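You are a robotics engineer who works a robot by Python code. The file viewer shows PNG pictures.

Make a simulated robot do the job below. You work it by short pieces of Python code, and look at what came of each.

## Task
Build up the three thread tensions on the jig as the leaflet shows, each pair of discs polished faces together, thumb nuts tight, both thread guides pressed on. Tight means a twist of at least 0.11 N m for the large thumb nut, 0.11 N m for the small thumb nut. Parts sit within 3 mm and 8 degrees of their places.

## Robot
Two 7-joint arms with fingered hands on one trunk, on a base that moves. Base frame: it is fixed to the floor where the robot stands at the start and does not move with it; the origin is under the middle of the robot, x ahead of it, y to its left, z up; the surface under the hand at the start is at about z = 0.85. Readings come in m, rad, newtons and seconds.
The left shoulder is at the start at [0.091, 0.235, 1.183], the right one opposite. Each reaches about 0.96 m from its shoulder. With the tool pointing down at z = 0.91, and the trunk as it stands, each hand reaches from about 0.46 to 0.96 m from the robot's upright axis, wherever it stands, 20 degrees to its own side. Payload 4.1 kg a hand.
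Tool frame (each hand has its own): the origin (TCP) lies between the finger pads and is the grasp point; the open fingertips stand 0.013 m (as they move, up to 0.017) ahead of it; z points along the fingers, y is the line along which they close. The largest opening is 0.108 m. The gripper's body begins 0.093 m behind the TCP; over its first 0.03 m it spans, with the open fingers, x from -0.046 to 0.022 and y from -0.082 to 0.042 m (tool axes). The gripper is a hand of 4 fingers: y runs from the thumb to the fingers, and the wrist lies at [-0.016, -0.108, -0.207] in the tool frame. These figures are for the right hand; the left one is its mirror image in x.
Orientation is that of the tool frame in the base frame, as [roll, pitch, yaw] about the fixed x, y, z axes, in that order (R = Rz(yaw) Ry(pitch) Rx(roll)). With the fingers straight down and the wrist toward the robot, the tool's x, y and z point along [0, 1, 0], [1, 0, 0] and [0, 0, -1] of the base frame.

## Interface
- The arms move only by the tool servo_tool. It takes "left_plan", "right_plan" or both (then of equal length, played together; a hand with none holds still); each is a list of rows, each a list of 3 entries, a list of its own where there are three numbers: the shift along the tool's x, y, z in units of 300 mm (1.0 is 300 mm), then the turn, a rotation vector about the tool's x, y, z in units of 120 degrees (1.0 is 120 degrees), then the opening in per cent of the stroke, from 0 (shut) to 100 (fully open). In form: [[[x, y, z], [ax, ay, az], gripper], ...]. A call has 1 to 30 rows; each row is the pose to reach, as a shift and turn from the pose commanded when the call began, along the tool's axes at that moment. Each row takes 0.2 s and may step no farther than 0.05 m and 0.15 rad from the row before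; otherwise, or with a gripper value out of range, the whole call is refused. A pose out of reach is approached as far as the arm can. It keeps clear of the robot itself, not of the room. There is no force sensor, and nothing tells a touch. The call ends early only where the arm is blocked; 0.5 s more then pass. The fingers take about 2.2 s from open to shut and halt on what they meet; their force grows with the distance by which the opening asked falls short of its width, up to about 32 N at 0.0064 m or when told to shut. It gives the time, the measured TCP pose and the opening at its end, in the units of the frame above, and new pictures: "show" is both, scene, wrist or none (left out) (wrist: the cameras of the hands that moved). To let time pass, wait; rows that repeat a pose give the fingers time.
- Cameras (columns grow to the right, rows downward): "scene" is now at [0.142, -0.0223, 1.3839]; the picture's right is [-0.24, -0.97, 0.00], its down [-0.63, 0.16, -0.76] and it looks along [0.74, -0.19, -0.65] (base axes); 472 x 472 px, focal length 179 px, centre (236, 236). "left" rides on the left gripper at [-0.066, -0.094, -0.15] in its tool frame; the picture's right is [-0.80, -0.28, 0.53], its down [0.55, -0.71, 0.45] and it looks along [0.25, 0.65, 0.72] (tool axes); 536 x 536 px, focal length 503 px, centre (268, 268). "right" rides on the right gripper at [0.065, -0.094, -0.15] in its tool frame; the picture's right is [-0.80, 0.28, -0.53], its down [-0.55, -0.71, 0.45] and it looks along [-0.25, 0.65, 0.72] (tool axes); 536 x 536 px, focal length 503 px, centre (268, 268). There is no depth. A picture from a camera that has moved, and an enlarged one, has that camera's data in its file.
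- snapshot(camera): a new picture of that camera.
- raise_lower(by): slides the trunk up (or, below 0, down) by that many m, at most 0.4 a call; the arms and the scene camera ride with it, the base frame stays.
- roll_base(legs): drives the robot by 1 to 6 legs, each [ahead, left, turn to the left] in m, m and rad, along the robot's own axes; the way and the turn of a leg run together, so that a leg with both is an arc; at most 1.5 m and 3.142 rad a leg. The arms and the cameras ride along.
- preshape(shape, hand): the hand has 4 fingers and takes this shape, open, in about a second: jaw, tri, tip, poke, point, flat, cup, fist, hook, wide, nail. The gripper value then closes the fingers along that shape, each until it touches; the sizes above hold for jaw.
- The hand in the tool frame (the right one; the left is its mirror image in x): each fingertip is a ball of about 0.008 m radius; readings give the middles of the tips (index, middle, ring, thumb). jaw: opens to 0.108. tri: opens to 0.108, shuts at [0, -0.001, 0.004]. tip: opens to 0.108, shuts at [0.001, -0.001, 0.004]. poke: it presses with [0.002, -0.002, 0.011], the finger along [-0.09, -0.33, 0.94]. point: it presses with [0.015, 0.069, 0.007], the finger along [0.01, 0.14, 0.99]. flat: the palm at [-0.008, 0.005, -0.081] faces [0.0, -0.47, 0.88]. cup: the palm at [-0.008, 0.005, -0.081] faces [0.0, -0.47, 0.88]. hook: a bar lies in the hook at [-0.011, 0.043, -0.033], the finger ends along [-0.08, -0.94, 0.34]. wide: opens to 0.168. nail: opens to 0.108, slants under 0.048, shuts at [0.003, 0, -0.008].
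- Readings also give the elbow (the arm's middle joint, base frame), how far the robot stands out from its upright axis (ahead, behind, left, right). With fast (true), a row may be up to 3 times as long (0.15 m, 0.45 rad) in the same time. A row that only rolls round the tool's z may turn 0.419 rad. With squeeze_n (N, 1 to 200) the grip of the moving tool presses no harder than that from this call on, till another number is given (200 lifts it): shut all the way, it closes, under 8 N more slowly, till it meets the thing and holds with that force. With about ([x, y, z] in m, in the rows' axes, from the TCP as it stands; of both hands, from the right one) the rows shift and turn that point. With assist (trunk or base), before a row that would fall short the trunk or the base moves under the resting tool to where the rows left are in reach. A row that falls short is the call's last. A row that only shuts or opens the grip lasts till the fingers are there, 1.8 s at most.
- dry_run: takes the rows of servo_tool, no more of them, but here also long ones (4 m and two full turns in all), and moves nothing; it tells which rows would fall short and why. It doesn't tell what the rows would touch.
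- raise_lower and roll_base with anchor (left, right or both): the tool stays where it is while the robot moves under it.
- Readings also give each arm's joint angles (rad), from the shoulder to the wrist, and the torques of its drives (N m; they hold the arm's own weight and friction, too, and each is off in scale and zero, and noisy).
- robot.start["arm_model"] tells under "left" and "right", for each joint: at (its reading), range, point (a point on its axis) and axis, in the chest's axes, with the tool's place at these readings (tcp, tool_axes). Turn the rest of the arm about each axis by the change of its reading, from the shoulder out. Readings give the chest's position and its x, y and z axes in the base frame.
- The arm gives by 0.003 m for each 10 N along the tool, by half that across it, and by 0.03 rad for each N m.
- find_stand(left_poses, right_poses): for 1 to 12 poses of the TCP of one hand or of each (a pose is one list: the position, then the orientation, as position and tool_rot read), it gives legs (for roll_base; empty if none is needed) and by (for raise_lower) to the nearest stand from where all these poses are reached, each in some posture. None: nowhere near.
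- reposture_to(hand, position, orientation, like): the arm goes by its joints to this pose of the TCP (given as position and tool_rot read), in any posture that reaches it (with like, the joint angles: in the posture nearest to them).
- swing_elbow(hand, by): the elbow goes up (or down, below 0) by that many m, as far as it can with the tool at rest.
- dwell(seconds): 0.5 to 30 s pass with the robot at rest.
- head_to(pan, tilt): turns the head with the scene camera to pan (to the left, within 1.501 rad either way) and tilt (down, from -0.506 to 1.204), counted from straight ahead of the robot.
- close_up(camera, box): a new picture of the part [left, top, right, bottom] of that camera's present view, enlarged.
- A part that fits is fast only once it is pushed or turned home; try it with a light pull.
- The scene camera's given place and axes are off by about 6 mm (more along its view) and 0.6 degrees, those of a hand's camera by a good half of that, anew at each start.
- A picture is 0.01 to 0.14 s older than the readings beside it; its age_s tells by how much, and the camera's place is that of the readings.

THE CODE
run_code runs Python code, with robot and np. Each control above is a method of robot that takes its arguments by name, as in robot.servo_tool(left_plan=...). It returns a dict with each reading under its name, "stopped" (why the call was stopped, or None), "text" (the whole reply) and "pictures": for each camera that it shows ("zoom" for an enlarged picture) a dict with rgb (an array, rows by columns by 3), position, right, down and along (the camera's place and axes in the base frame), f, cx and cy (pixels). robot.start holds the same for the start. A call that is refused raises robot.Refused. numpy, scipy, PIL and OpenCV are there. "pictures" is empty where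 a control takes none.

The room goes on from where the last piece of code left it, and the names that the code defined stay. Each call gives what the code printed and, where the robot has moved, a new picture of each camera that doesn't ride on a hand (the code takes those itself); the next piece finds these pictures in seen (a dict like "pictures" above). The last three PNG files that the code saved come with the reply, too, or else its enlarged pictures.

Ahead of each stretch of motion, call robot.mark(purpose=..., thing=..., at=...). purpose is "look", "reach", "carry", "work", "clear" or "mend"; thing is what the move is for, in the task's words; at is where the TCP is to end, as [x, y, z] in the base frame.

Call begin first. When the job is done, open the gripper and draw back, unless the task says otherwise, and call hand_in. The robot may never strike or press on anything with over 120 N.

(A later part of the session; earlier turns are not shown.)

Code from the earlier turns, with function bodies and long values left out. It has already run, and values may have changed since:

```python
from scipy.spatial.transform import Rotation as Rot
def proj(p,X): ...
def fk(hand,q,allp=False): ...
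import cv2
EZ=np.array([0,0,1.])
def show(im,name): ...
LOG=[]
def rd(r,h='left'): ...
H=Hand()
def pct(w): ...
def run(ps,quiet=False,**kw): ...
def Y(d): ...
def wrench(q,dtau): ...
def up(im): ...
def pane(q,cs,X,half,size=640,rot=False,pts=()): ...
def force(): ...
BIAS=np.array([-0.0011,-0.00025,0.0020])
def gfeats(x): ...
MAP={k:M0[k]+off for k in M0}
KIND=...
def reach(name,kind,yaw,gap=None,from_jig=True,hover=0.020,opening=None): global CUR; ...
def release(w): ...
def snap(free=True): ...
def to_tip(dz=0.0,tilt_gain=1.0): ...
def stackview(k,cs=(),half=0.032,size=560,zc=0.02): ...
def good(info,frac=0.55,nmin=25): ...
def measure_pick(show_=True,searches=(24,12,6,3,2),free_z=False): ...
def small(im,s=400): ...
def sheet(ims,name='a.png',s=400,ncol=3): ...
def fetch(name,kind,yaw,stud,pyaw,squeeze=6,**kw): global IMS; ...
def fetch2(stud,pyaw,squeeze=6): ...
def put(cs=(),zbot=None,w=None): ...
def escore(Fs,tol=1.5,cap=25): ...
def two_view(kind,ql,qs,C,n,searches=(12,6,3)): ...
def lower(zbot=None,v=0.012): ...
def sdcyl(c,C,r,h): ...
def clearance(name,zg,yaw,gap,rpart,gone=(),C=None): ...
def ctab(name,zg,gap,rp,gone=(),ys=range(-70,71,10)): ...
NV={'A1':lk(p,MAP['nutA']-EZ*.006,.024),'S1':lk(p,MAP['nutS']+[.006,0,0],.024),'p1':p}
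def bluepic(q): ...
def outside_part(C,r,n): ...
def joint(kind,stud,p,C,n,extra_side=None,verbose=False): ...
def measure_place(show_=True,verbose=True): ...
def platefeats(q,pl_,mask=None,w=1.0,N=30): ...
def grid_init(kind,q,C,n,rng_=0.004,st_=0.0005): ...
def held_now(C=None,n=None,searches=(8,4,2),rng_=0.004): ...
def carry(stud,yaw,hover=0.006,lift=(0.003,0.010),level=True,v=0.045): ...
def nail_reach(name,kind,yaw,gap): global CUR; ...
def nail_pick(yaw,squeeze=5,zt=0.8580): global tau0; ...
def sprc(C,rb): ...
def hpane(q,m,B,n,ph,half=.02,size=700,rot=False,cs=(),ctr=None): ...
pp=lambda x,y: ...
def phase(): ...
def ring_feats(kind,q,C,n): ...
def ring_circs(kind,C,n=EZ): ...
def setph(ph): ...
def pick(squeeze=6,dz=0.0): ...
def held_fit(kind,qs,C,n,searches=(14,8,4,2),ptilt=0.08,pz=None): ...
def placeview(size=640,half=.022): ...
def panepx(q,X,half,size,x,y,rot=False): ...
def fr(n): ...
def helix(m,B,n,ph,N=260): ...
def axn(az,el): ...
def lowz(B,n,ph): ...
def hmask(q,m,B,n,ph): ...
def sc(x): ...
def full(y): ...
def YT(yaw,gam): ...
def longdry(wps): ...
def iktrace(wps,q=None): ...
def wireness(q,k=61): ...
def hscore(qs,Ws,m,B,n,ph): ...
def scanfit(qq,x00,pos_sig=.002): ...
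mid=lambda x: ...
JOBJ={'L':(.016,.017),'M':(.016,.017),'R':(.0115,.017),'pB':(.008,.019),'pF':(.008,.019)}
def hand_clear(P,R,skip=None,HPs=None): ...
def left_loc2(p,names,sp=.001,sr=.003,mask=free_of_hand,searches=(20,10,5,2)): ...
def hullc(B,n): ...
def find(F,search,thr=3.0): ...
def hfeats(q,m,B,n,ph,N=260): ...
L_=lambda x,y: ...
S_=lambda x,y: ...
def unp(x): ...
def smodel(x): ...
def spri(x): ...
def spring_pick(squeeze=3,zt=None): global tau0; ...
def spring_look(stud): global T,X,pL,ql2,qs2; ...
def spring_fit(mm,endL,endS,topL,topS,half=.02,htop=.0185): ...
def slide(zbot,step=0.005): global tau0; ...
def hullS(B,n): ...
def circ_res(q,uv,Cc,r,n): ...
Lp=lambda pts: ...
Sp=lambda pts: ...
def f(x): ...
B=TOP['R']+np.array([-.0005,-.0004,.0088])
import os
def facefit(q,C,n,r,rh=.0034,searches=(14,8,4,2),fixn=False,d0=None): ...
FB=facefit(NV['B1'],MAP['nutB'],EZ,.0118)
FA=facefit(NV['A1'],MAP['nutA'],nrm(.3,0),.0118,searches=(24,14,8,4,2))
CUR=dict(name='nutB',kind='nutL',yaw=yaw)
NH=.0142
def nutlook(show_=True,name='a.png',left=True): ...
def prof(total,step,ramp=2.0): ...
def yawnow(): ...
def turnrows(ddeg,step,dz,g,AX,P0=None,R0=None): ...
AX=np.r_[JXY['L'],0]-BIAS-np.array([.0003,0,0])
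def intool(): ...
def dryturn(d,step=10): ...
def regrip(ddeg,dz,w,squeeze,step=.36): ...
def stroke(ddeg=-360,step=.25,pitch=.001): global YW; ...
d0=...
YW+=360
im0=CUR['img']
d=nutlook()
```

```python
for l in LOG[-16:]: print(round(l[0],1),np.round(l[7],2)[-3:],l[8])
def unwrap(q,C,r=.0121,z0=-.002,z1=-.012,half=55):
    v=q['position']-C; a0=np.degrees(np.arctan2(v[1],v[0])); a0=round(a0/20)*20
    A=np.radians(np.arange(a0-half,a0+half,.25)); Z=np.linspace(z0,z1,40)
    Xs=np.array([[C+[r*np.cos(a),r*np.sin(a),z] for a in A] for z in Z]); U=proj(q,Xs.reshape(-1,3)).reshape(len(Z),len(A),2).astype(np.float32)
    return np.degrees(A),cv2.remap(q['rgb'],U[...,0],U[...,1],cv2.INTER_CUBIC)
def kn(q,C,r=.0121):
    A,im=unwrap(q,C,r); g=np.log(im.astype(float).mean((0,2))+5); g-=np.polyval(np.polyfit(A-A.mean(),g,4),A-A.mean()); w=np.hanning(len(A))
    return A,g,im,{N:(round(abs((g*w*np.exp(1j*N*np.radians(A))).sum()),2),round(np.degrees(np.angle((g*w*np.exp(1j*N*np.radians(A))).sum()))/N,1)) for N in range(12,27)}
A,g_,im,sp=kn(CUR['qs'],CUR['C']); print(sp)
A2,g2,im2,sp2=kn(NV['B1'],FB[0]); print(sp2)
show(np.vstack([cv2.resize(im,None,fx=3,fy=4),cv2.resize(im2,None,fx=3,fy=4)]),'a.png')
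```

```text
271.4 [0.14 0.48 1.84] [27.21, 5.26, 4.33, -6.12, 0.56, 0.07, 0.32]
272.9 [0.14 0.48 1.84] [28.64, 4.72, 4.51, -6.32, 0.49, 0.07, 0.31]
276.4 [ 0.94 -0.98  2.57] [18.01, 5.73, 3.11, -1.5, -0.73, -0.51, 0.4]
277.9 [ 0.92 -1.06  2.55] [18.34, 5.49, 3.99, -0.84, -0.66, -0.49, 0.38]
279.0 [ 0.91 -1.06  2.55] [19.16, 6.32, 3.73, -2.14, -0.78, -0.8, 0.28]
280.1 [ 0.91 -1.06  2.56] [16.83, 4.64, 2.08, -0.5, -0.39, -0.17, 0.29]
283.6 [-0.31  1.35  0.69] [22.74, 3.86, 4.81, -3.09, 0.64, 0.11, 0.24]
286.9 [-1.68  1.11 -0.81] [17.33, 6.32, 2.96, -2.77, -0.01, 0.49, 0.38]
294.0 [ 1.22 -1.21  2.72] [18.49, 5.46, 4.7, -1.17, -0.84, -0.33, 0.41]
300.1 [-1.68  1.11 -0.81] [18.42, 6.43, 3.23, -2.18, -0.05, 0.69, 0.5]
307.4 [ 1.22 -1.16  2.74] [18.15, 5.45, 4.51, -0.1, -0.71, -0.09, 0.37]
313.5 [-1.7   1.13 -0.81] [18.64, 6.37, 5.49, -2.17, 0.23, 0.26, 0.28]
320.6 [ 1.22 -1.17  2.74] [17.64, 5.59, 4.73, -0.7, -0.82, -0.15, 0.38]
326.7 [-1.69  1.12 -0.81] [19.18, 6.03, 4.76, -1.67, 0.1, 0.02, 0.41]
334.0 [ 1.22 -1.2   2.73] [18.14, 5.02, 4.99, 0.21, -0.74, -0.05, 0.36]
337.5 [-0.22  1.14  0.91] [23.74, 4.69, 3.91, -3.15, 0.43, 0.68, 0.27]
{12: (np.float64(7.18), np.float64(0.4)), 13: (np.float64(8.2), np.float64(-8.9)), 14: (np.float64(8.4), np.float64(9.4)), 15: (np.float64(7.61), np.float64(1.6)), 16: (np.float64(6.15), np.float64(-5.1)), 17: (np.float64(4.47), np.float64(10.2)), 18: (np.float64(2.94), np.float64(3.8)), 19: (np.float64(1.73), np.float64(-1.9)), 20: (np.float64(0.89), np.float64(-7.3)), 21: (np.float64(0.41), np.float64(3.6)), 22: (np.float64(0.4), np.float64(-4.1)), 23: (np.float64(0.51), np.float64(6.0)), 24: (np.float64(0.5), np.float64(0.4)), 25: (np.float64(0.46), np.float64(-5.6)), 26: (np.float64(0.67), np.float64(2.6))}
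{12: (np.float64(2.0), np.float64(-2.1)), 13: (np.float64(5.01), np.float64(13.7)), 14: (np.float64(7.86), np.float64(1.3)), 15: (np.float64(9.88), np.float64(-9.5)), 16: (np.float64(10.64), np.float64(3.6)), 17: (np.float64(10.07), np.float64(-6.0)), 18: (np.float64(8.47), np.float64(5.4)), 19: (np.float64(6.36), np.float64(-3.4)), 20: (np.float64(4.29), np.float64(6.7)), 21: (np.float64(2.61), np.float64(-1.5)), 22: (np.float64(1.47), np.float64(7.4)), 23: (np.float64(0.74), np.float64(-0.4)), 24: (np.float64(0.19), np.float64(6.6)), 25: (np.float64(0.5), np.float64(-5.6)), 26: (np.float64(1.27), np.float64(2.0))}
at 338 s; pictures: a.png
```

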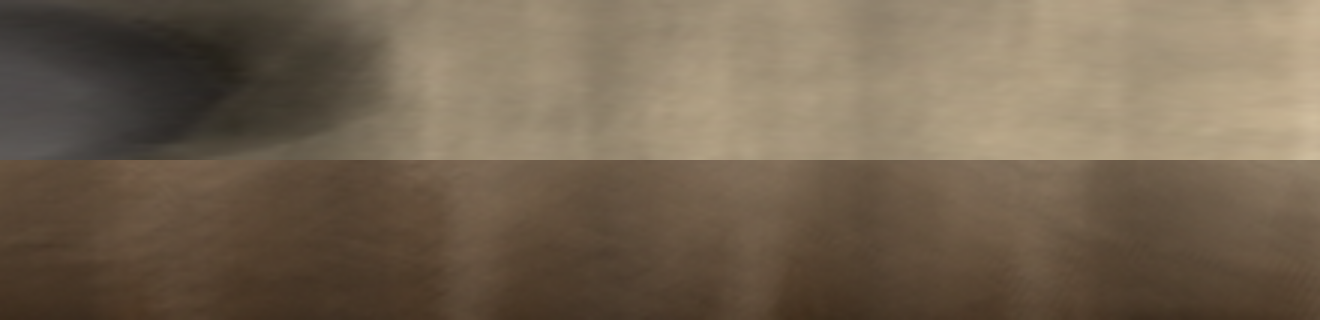

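```python
def kphase(q,C,r=.0121,N=16,lo=-40,hi=50):
    v=q['position']-C; a0=np.degrees(np.arctan2(v[1],v[0]))
    A=np.radians(np.arange(a0+lo,a0+hi,.25)); Z=np.linspace(-.002,-.0115,40)
    Xs=np.array([[C+[r*np.cos(a),r*np.sin(a),z] for a in A] for z in Z]); U=proj(q,Xs.reshape(-1,3)).reshape(len(Z),len(A),2).astype(np.float32)
    im=cv2.remap(q['rgb'],U[...,0],U[...,1],cv2.INTER_CUBIC); g=np.log(im.astype(float).mean((0,2))+5); t=A-A.mean(); g-=np.polyval(np.polyfit(t,g,3),t)
    c=(g*np.hanning(len(A))*np.exp(1j*N*A)).sum(); return round(np.degrees(np.angle(c))/N,1),round(abs(c),1),im
def tighten(ddeg,squeeze,step=.12):
    global YW
    r=run([(H.P,H.R,0)]+turnrows(ddeg,step,0,0,AX),squeeze_n=squeeze); YW+=ddeg
    print('yaw',YW,r['left_joint torques']); return r
k0=kphase(CUR['qs'],CUR['C'],lo=-15,hi=55); im0=CUR['img']; print(k0[:2])
r=tighten(-45,20); d=nutlook(); intool(); k1=kphase(CUR['qs'],CUR['C'],lo=-35,hi=45); print(k1[:2])
show(np.vstack([im0,CUR['img']]),'a.png')
```

```text
(np.float64(-3.0), np.float64(2.9))
t 340.0 rows 10 cmd [ 0.5893 -0.2122  0.9202] err mm [-1.8 -0.7  1.9] mrad [-5.  2.  2.] w 0.0161 tips [[0.1, 16.3, 4.9], [10.6, -3.0, -63.3], [27.1, -5.0, -70.7], [0.0, -17.1, 2.6]]
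yaw -205 [22.37, 8.11, 1.01, -4.56, -0.58, 1.52, 0.42]
nut bottom below stud top 9.19 mm; side offset 0.01; tilt [0.3 0.7] [(43, 66), (72, 72)]
nut in tool [-3.8  0.1 -3.4] seen-true [ 1.2  2.5 -0.8] tool-cmd [-1.6 -1.2  2.5] [(64, 68), (72, 72)]
(np.float64(2.1), np.float64(1.7))
at 340 s; pictures: scene, a.png
```

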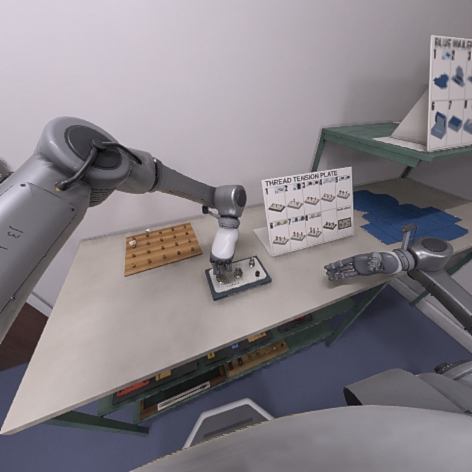

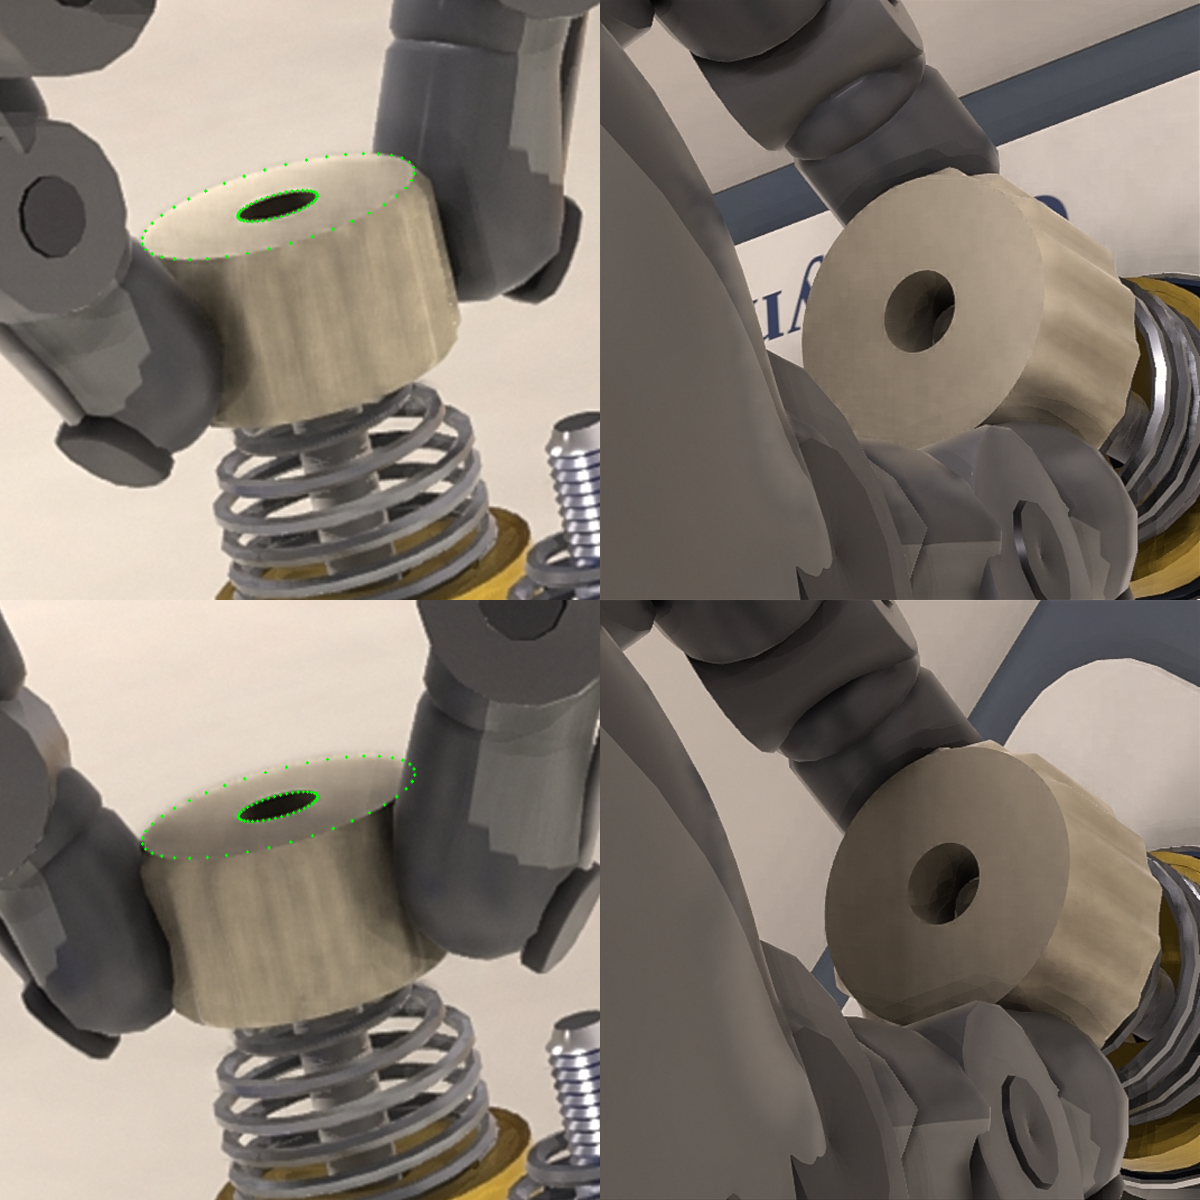

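```python
tq=np.array(H.last['left_joint torques']); qj=np.array(H.last['left_joint angles']); Pa,Ra=rd(H.last)
r=release(.036)
t1=np.array(r['left_joint torques']); print(tq,t1,tq-t1)
F,W=wrench(qj,tq-t1); print(F.round(1),W.round(2))
p_,R_,pts,axs=fk('left',qj,True); print('axes in tool',(axs@R_).round(2)[-3:],'arm',((pts-p_)@R_).round(3)[-3:])
print('spring back',((rd(r)[0]-Pa)*1000).round(1),(Rot.from_matrix(rd(r)[1]@Ra.T).as_rotvec()*1000).round(1))
d=nutlook(); intool(); print(kphase(CUR['qs'],CUR['C'],lo=-35,hi=45)[:2])
```

```text
t 341.7 rows 1 cmd [ 0.5893 -0.2122  0.9202] err mm [ 0.2 -0.2  2.7] mrad [-4. -1.  1.] w 0.0381 tips [[0.1, 26.6, 4.9], [9.5, -3.4, -52.2], [26.7, -6.9, -60.2], [1.2, -27.2, 3.3]]
[22.37  8.11  1.01 -4.56 -0.58  1.52  0.42] [23.65  5.97  4.4  -3.97  0.61  0.9   0.35] [-1.28  2.14 -3.39 -0.59 -1.19  0.62  0.07]
[-2.  -5.6  1. ] [-5.29 -4.78  2.4  -0.21 -0.92  0.01]
axes in tool [[-0.4   0.7  -0.59]
 [-0.92 -0.32  0.24]
 [ 0.   -0.6  -0.8 ]] arm [[-0.134  0.029 -0.323]
 [ 0.016 -0.108 -0.207]
 [ 0.016 -0.075 -0.163]]
spring back [2.  0.5 0.8] [ 1.  -2.7 -1. ]
nut bottom below stud top 9.03 mm; side offset 0.07; tilt [0.5 0.8] [(50, 66), (68, 72)]
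nut in tool [-1.1  0.5 -4.1] seen-true [ 1.3  2.2 -1.2] tool-cmd [0.  0.9 1.5] [(64, 67), (68, 72)]
(np.float64(3.9), np.float64(0.4))
at 342 s; pictures: scene, a.png
```

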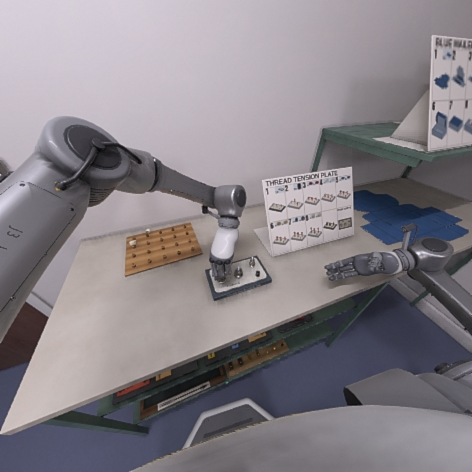

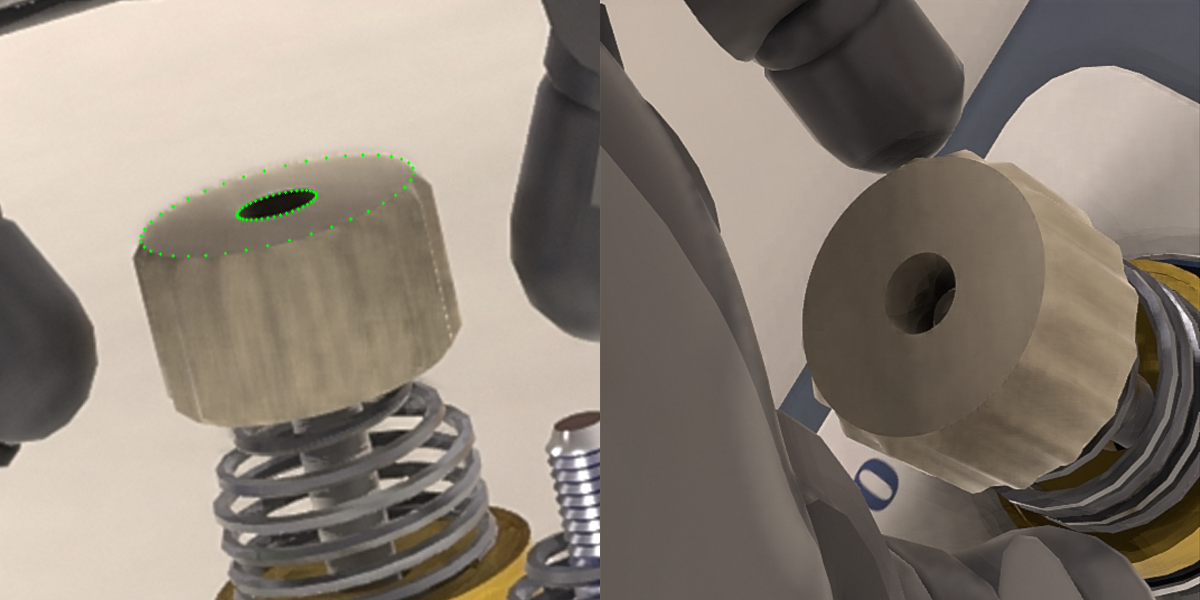

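```python
import json
from PIL import Image
fs=sorted([f for f in os.listdir('pics') if f.endswith('zoom.json')],key=lambda f:int(f.split('_')[0]))[-90:]
SQ=[]
for f in fs:
    j=json.load(open('pics/'+f))
    if len(SQ)==0 and f==fs[0]: print(j)
    pos=np.array(j.get('position',j.get('camera_position',[0,0,0])))
    if pos[1]<-0.45 and j['f']>1500: SQ.append((f,j))
print([(f,round(j['f'])) for f,j in SQ], CUR['qs']['f'])
```

```text
{'position': [0.4938, -0.7264, 1.0684], 'right': [-0.3247, -0.4755, -0.8176], 'down': [-0.9453, 0.1904, 0.2646], 'along': [0.0299, 0.8588, -0.5114], 'f': 2997.8, 'cx': 1537.1, 'cy': 1306.6, 'age_s': 0.026}
[('694_zoom.json', 2998), ('704_zoom.json', 2998), ('708_zoom.json', 2998), ('712_zoom.json', 2998), ('733_zoom.json', 2998), ('739_zoom.json', 2998), ('743_zoom.json', 2998), ('745_zoom.json', 2998), ('747_zoom.json', 2998), ('773_zoom.json', 2998), ('777_zoom.json', 2998), ('783_zoom.json', 2998), ('789_zoom.json', 2998), ('795_zoom.json', 2998), ('806_zoom.json', 2998), ('815_zoom.json', 2998), ('823_zoom.json', 2998), ('832_zoom.json', 2998), ('840_zoom.json', 2998), ('848_zoom.json', 2998), ('853_zoom.json', 2998), ('861_zoom.json', 2998), ('869_zoom.json', 2998)] 2997.8
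at 342 s; pictures: none, as the robot has not moved
```

```python
def loadq(f):
    j=json.load(open('pics/'+f)); q={k:(np.array(v) if isinstance(v,list) else v) for k,v in j.items()}; q['rgb']=np.array(Image.open('pics/'+f.replace('.json','.png')).convert('RGB')); return q
QS=[loadq(f) for f,_ in SQ[-5:]]
ims=[up(q['rgb']) for q in QS]; print([(q['cx'],q['cy']) for q in QS])
show(np.vstack([np.hstack(ims[1:3]),np.hstack(ims[3:5])]),'a.png')
```

```text
[(1098.8, 447.3), (1098.8, 447.3), (1095.8, 447.3), (1097.0, 447.3), (1097.0, 447.3)]
at 342 s; pictures: a.png
```

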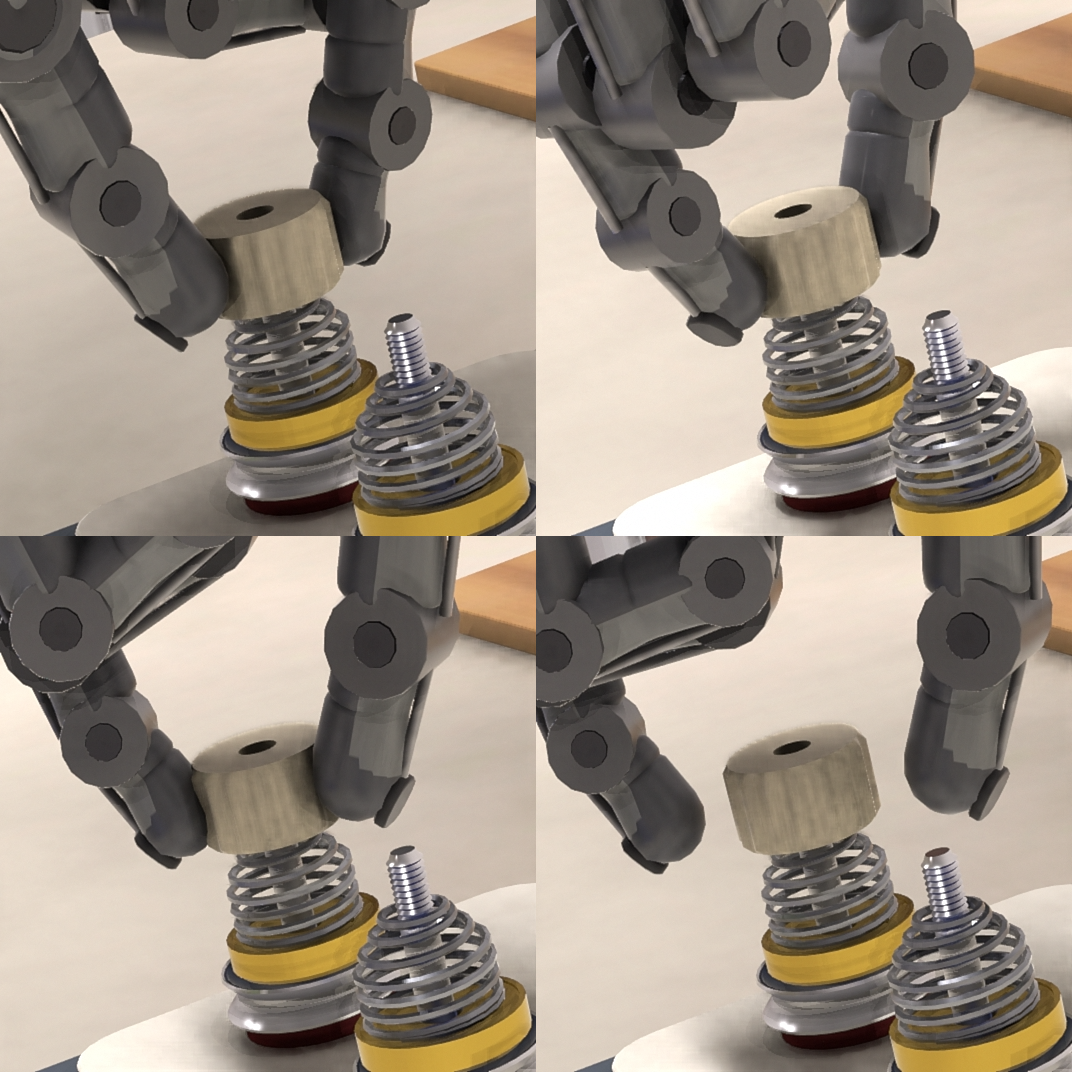

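```python
def gray(q): return cv2.GaussianBlur(np.log(up(q['rgb']).astype(np.float32).mean(2)+20),(0,0),0.8)
def shift(a,b,box,m=8):
    x0,y0,x1,y1=box; c=cv2.matchTemplate(b[y0-m:y1+m,x0-m:x1+m],a[y0:y1,x0:x1],cv2.TM_CCOEFF_NORMED); j,i=np.unravel_index(c.argmax(),c.shape)
    f=lambda l,c0,r:0.5*(l-r)/(l-2*c0+r)
    return np.array([i-m+f(*c[j,i-1:i+2]),j-m+f(*c[j-1:j+2,i])]).round(2),round(float(c.max()),2)
G=[gray(q) for q in QS]; ref=G[1]
sc=QS[0]['f']/((CUR['C']-QS[0]['position'])@QS[0]['along'])/1000; print('px/mm',sc)
for g_ in G:
    h=shift(ref,g_,(230,200,280,226)); s=shift(ref,g_,(232,350,345,445)); m=shift(ref,g_,(380,310,430,370)); b=shift(ref,g_,(250,300,320,345))
    print('hole',h,'stack',s,'studM',m,'edge',b,'hole-stack mm',((h[0]-s[0])/sc).round(2))
ims=[cv2.resize(up(q['rgb'])[170:370,170:370],None,fx=4,fy=4,interpolation=cv2.INTER_CUBIC) for q in QS[3:5]]
show(np.hstack(ims),'a.png')
```

```text
px/mm 5.803084690172883
hole (array([0.41, 0.16]), 1.0) stack (array([0.43, 0.23]), 0.99) studM (array([0.24, 0.25]), 0.68) edge (array([0.28, 0.19]), 0.99) hole-stack mm [-0.   -0.01]
hole (array([-0., -0.]), 1.0) stack (array([ 0., -0.]), 1.0) studM (array([-0., -0.]), 1.0) edge (array([-0.  , -0.02]), 1.0) hole-stack mm [-0.  0.]
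hole (array([ 2.72, -1.82]), 0.98) stack (array([ 1.75, -2.21]), 0.98) studM (array([ 1.87, -3.34]), 0.97) edge (array([ 1.97, -2.08]), 0.98) hole-stack mm [0.17 0.07]
hole (array([ 2.  , -1.03]), 0.97) stack (array([ 1.94, -2.13]), 0.98) studM (array([ 2.18, -3.84]), 0.97) edge (array([ 2.24, -1.88]), 0.98) hole-stack mm [0.01 0.19]
hole (array([ 1.21, -0.86]), 0.98) stack (array([ 0.6 , -1.25]), 0.97) studM (array([ 0.79, -2.13]), 0.97) edge (array([ 0.75, -1.19]), 0.98) hole-stack mm [0.11 0.07]
at 342 s; pictures: a.png
```

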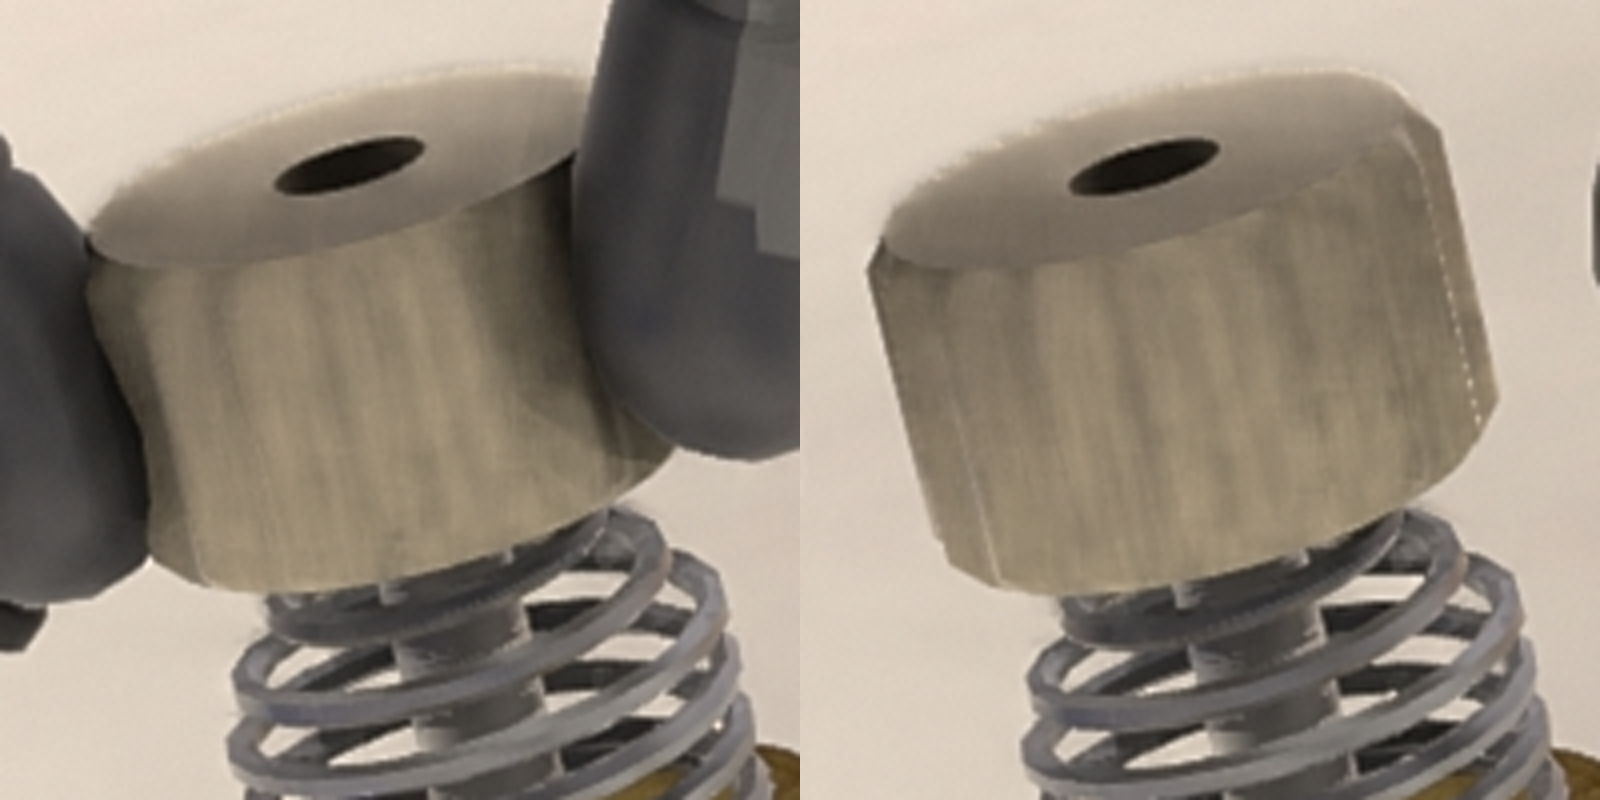

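```python
def twist(q,dtau,Ct=(0,0,.004)):
    p,R,pts,axs=fk('left',np.array(q),True); p=p+R@np.array(Ct); J=np.vstack([np.cross(axs,p-pts).T,axs.T]).T
    A=np.c_[J[:,:3],J[:,5]]; sg=np.array([.8,.6,.6,.6,.14,.18,.08]); x,res,_,_=np.linalg.lstsq(A/sg[:,None],-np.array(dtau)/sg,rcond=None)
    cov=np.linalg.inv((A/sg[:,None]).T@(A/sg[:,None])); print('F tool',(R.T@x[:3]).round(1),'Mz %.2f +- %.2f'%(x[3],np.sqrt(cov[3,3])),'res',((A@x+dtau)/sg).round(1)); return x
twist(qj,tq-t1,(-.0035,0,.004))
print(robot.start['text'][:200] if 'text' in robot.start else '')
r1=robot.snapshot(camera='scene'); print([k for k in r1.keys()]); print(r1.get('left_joint torques'))
r2=robot.dry_run(left_plan=[[[0,0,0],[0,0,0],30]]); print(r2.get('left_joint torques'),r2['text'][:300])
```

```text
F tool [ 5.7 -0.5 -0.8] Mz 0.13 +- 0.09 res [-0.8  0.6 -1.6 -0.9  0.9  0.2 -0.6]
time_s: 0.0
left_position: [0.6258, 0.1881, 1.1047]
left_tool_rot: [-3.14, -0.001, 1.571]
left_grip_width: 0.1079
left_shape: jaw
left_fingertips: [[-0.0092, 0.0604, 0.0031], [0.0101, 0.061, 0.0042], 
['stopped', 'text', 'taken', 'pictures']
None
None every row is in reach
left fingertips at the last pose, as now bent (base frame): [[0.565, -0.201, 0.918], [0.589, -0.221, 0.974], [0.584, -0.239, 0.982], [0.612, -0.225, 0.919]]
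at 342 s; pictures: scene
```

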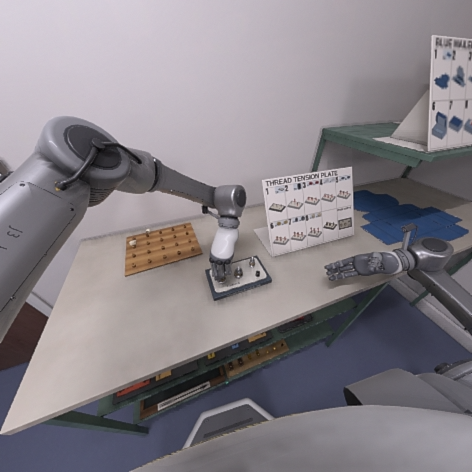

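```python
qs_before=CUR['qs']; ql_before=CUR['ql']
robot.mark(purpose='work',thing='large thumb nut',at=(H.P+BIAS).round(4).tolist())
sh=H.R@np.array([-.0013,0,0]); AX0=AX.copy(); AX=AX+np.r_[sh[:2],0]
r=run([(H.P+sh+EZ*.0005,H.R,pct(.031)),(H.P+sh+EZ*.0005,H.R,0)],squeeze_n=30); ta=np.array(r['left_joint torques'])
nutlook(False); im0=CUR['img']; Ct=intool(); qla=CUR['ql']; qsa=CUR['qs']
if abs(Ct[0]-.0003)<.0012:
    r=run(turnrows(-22,.1,0,0,AX)); YW-=22; tb=np.array(r['left_joint torques']); qj=np.array(r['left_joint angles'])
    nutlook(False); intool(); print(ta,tb)
show(np.vstack([im0,CUR['img']]),'a.png')
```

```text
t 343.3 rows 2 cmd [ 0.5898 -0.211   0.9206] err mm [-0.  -0.2  2.7] mrad [-3.  0.  3.] w 0.0223 tips [[-3.4, 16.8, 4.3], [9.1, -4.3, -58.9], [26.7, -5.7, -67.2], [-0.4, -17.1, 2.4]]
nut bottom below stud top 9.23 mm; side offset -0.03; tilt [0.3 0.5] [(54, 69), (72, 72)]
nut in tool [-0.   0.9 -4. ] seen-true [ 1.3  1.6 -0.5] tool-cmd [ 0.2 -0.1  1.6] [(53, 54), (66, 72)]
t 345.0 rows 6 cmd [ 0.5897 -0.2112  0.9206] err mm [-0.2 -0.5  2.9] mrad [-4. -1.  8.] w 0.0201 tips [[-0.2, 17.3, 4.0], [9.0, -2.0, -64.0], [27.9, -4.6, -70.4], [-0.3, -16.6, 2.3]]
nut bottom below stud top 9.22 mm; side offset 0.02; tilt [0.2 0.3] [(51, 57), (70, 72)]
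nut in tool [ 0.1  0.8 -3.5] seen-true [ 0.7  1.4 -0.4] tool-cmd [-0.5 -0.3  2.2] [(47, 53), (67, 71)]
[24.09  6.03  5.13 -3.69  1.03  0.78  0.21] [23.74  6.83  3.9  -4.01  0.59  1.77  0.27]
at 345 s; pictures: scene, a.png
```

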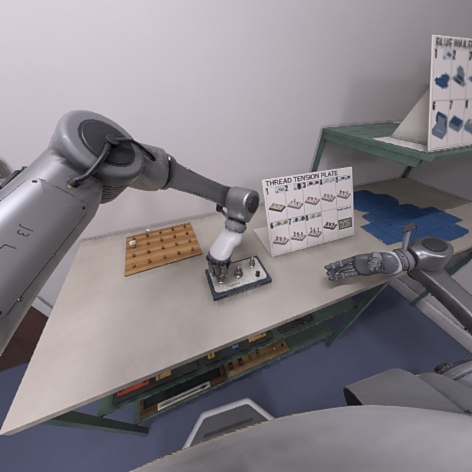

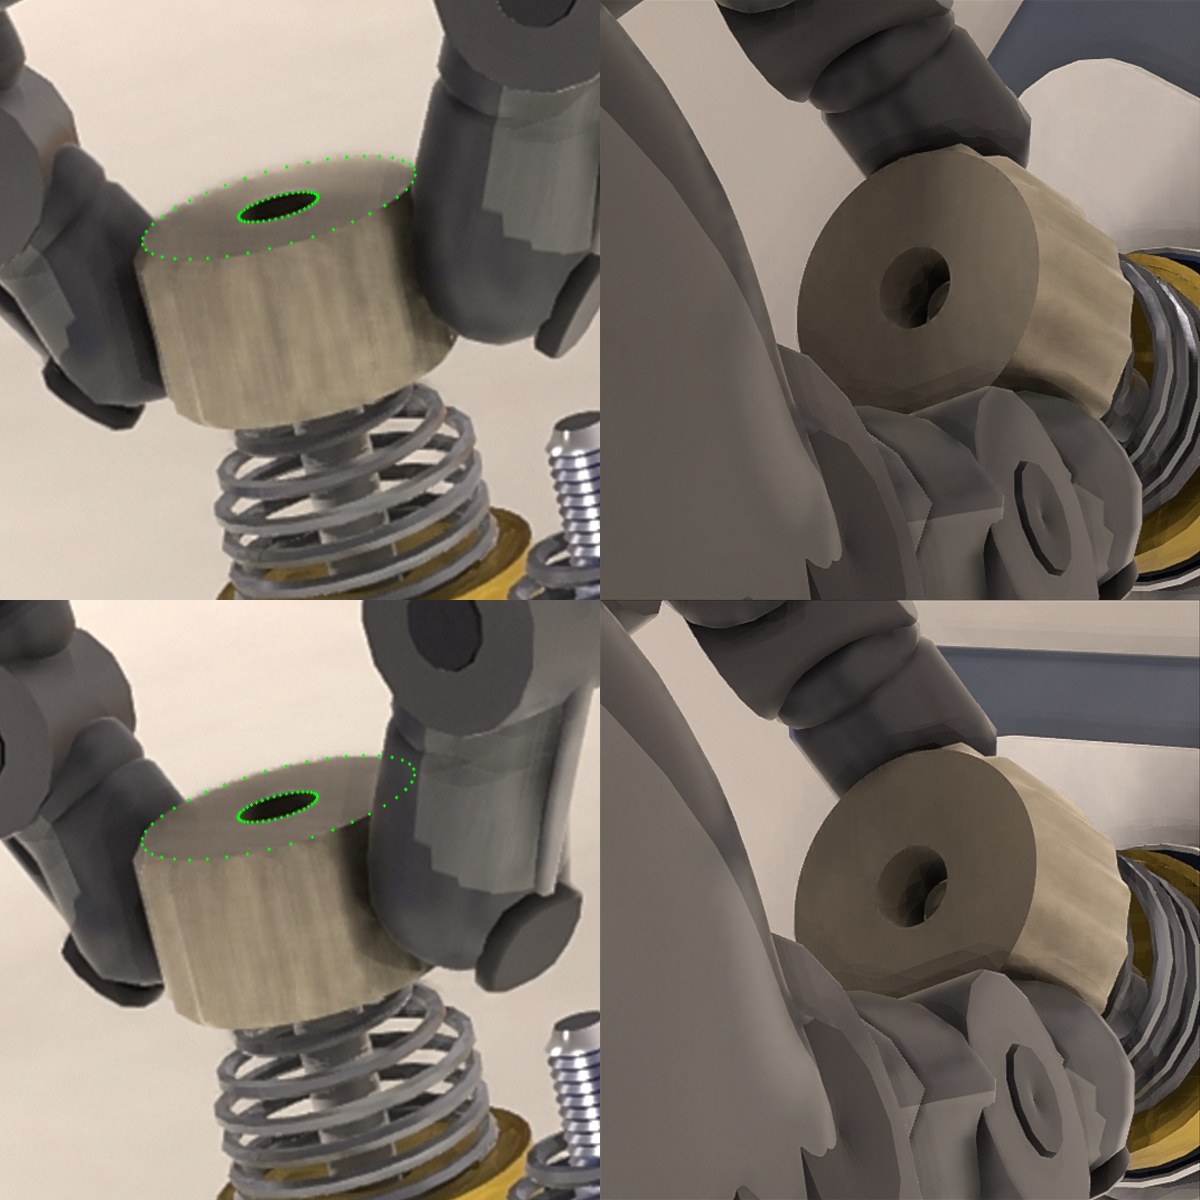

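```python
def rawq(q): return q
rows=[]
for nm,q_ in (('after20',QS[3]),('released',qs_before),('closed30',qsa),('turned30',CUR['qs'])):
    if nm=='after20': continue
    k=kphase(q_,CUR['C'],lo=-75,hi=25); print(nm,k[:2],kphase(q_,CUR['C'],lo=-55,hi=15)[:2]); im=k[2].astype(float); im=(im-im.mean())*5+128; rows.append(cv2.resize(np.clip(im,0,255).astype(np.uint8),None,fx=3.5,fy=3))
A=np.vstack(rows)
B=np.hstack([pane(qla,[],CUR['C']-EZ*.005,.018,700),pane(CUR['ql'],[],CUR['C']-EZ*.005,.018,700)])
show(np.vstack([A,B]),'a.png')
twist(qj,tb-ta)
```

```text
released (np.float64(10.4), np.float64(2.3)) (np.float64(10.5), np.float64(2.2))
closed30 (np.float64(10.2), np.float64(1.3)) (np.float64(10.6), np.float64(1.8))
turned30 (np.float64(0.7), np.float64(0.5)) (np.float64(9.7), np.float64(0.8))
Traceback (most recent call last):
  File "code161", line 7, in <module>
    A=np.vstack(rows)
ValueError: all the input array dimensions except for the concatenation axis must match exactly, but along dimension 1, the array at index 0 has size 1404 and the array at index 1 has size 1400
at 345 s; pictures: none, as the robot has not moved
```

```python
A=np.vstack([x[:,:1400] for x in rows])
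B=np.hstack([pane(qla,[],CUR['C']-EZ*.005,.018,700),pane(CUR['ql'],[],CUR['C']-EZ*.005,.018,700)])
show(np.vstack([A,B]),'a.png')
twist(qj,tb-ta)
```

```text
F tool [ 2.3 -3.1  1.7] Mz 0.10 +- 0.09 res [-0.6 -0.5 -0.3 -1.4  0.2  0.4 -0.1]
at 345 s; pictures: a.png
```

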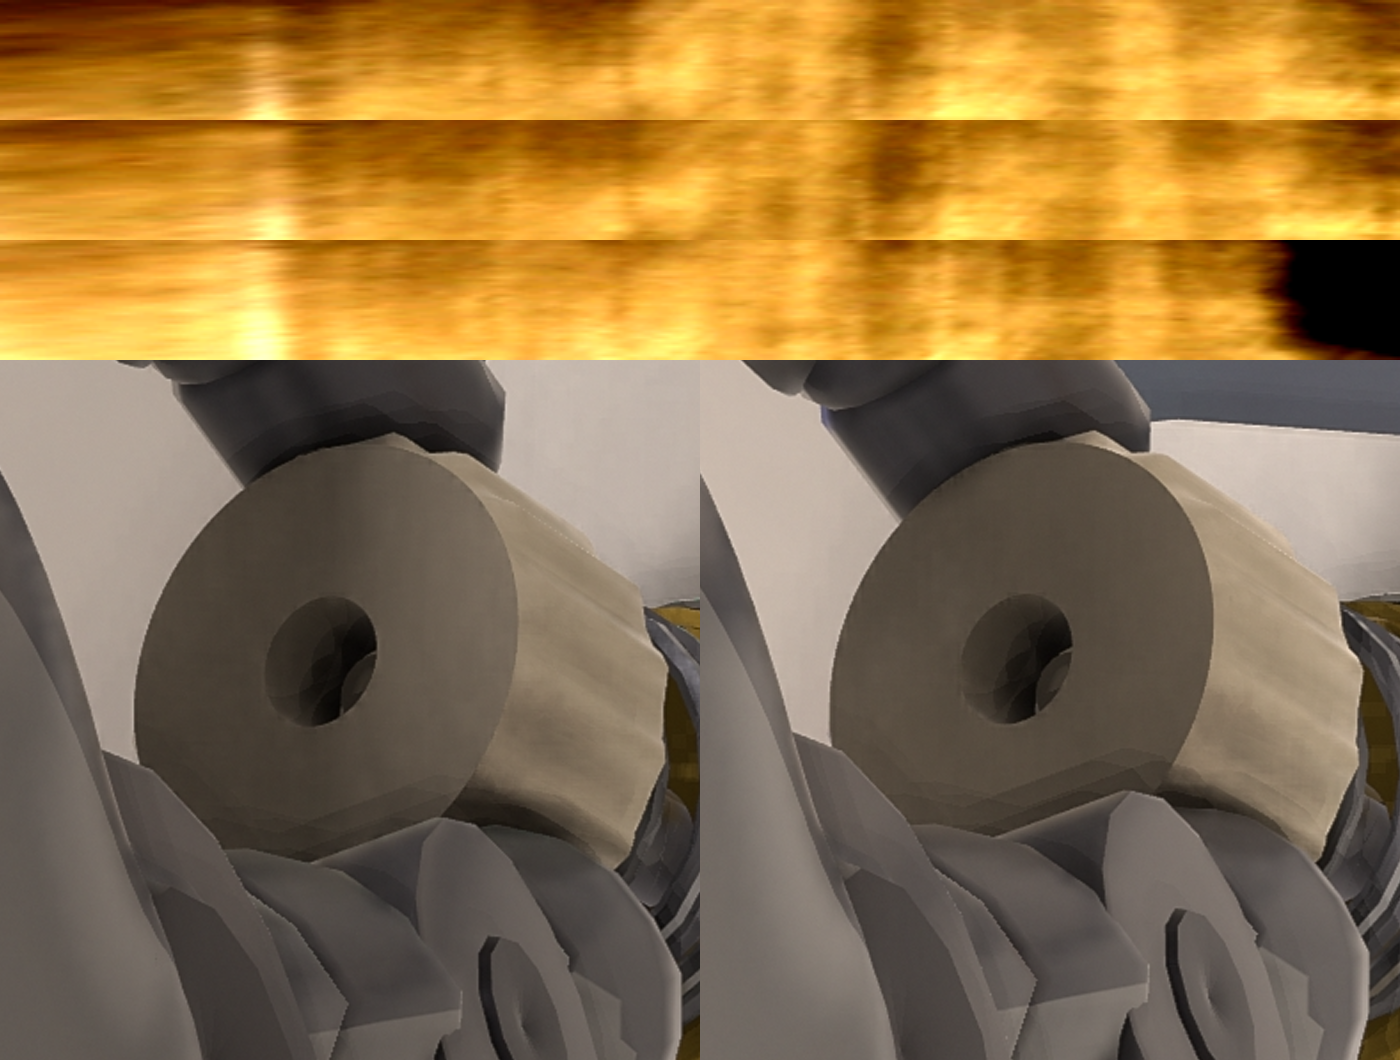

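```python
tau0=np.array(H.last['left_joint torques']); Pa=rd(H.last)[0]; Ct0=intool(); im0=CUR['img']
r=run([(H.P-EZ*z,H.R,0) for z in (.002,.004,.006)])
print('force',force(),'moved',((rd(r)[0]-Pa)*1000).round(1)); nutlook(False); Ct1=intool(); print((Ct1-Ct0)*1000)
show(np.vstack([im0,CUR['img']]),'a.png')
```

```text
nut in tool [ 0.1  0.8 -3.6] seen-true [ 0.7  1.4 -0.4] tool-cmd [-0.5 -0.3  2.2] [(46, 52), (68, 71)]
t 346.1 rows 3 cmd [ 0.5897 -0.2112  0.9146] err mm [-0.1 -0.3  5.6] mrad [-2. -2.  6.] w 0.0205 tips [[-0.2, 17.3, 4.0], [9.0, -2.0, -64.0], [27.9, -4.6, -70.4], [-0.3, -16.6, 2.3]]
force [ 1.8 -0.4 13.5] moved [ 0.1  0.2 -3.3]
nut bottom below stud top 9.22 mm; side offset 0.02; tilt [0.1 0.3] [(55, 61), (67, 72)]
nut in tool [-0.3  0.8 -5.1] seen-true [ 1.6  2.  -0.6] tool-cmd [0.2 0.1 6.5] [(47, 51), (63, 72)]
[-0.32634207  0.00151138 -1.50372846]
at 346 s; pictures: scene, a.png
```

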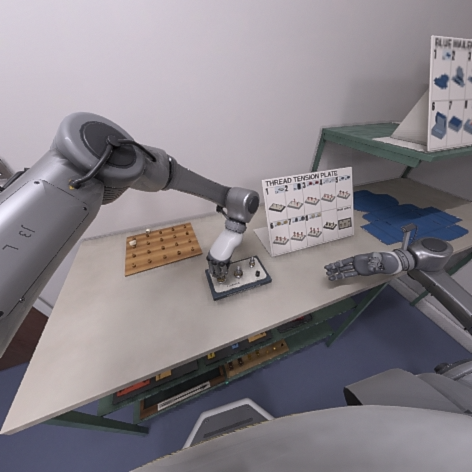

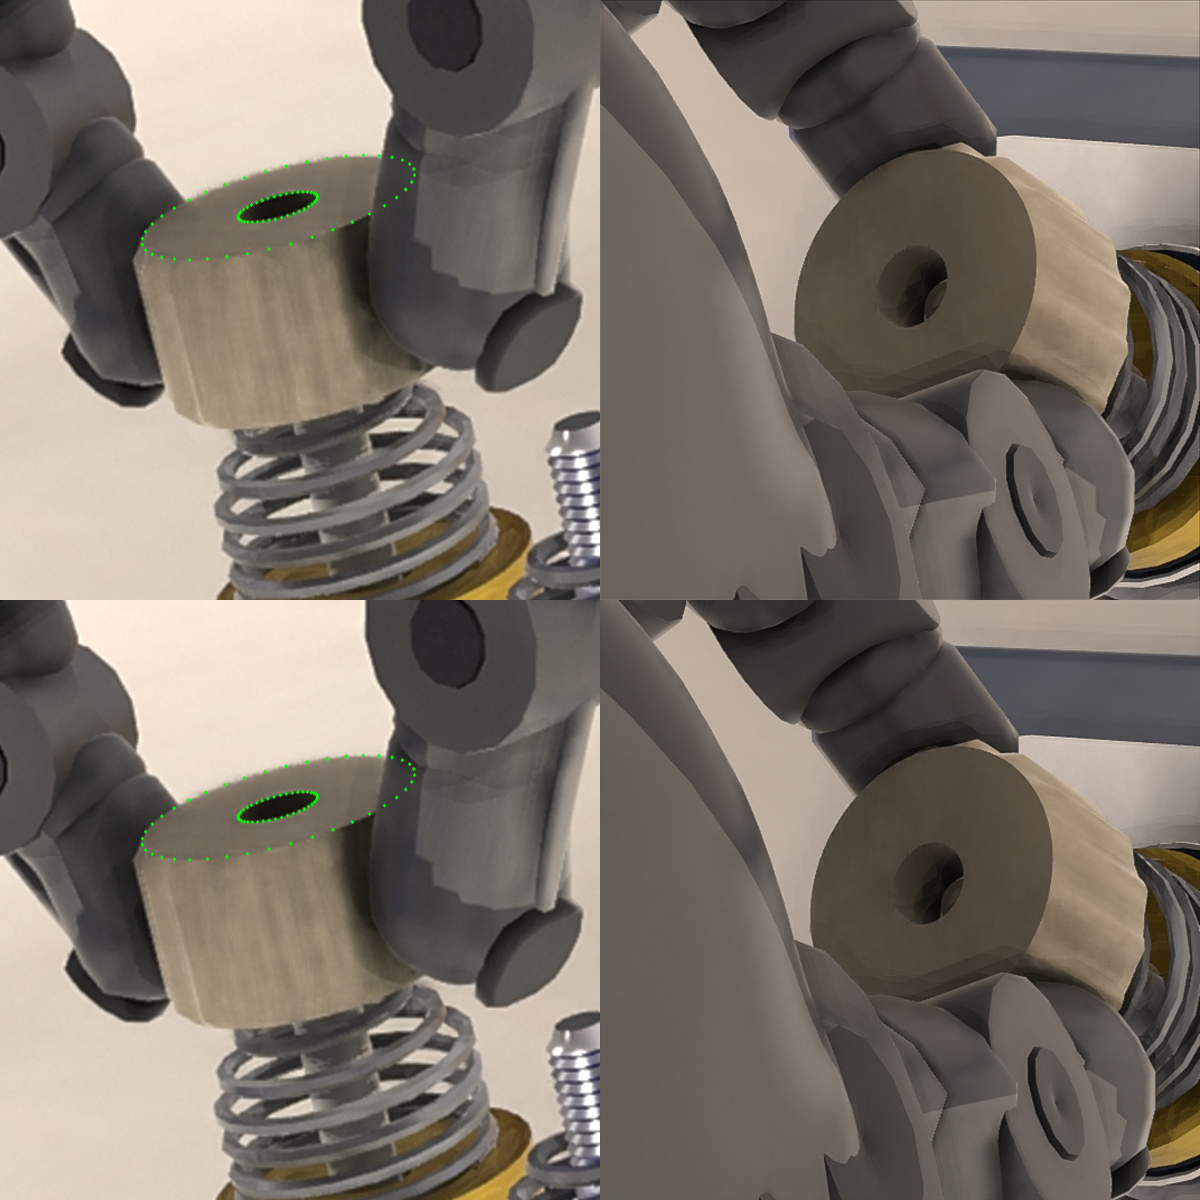

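```python
def nutrelease(w,up_=0.0):
    robot.mark(purpose='clear',thing=KIND[CUR['kind']]['thing'],at=(H.P+BIAS+EZ*0.04).round(4).tolist())
    ps=([(H.P+EZ*up_,H.R,0)] if up_ else [])+[(H.P+EZ*up_,H.R,pct(w))]
    return run(ps)
r=nutrelease(.037,.0046); print(nutlook(False))
JOBJ['L']=(.016,.050)
nA=FA[1]; MAP['nutA']=FA[0].copy(); yaw=-79
cen=MAP['nutA']-nA*NH/2+np.array([-.002,.002,0]); Pd=cen-Y(yaw)@np.array([.0002,-.0002,.004]); P=Pd-BIAS+EZ*.026
wps=[(np.r_[H.P[:2],0.968],H.R,H.g),(np.r_[P[:2],0.955],Y(yaw),H.g),(P,Y(yaw),H.g)]
print(longdry([x[:2] for x in wps]+[(Pd-BIAS,Y(yaw))]),hand_clear(Pd,Y(yaw)),Pd)
CUR=dict(name='nutA',kind='nutL',yaw=yaw)
```

```text
t 347.8 rows 2 cmd [ 0.5897 -0.2112  0.9192] err mm [-0.8  1.7  3. ] mrad [-3. -0. -0.] w 0.0388 tips [[0.4, 25.4, 3.5], [9.1, -3.8, -51.8], [27.5, -7.8, -61.3], [2.1, -26.3, 2.2]]
nut bottom below stud top 9.03 mm; side offset 0.04; tilt [0.1 0.3] [(59, 66), (70, 72)]
0.009028520200225387
every row is in reach
 (np.float64(11.7), 'table0') [0.86869455 0.11634067 0.87332205]
at 348 s; pictures: scene, 904_zoom.png, 905_zoom.png, 907_zoom.png
```

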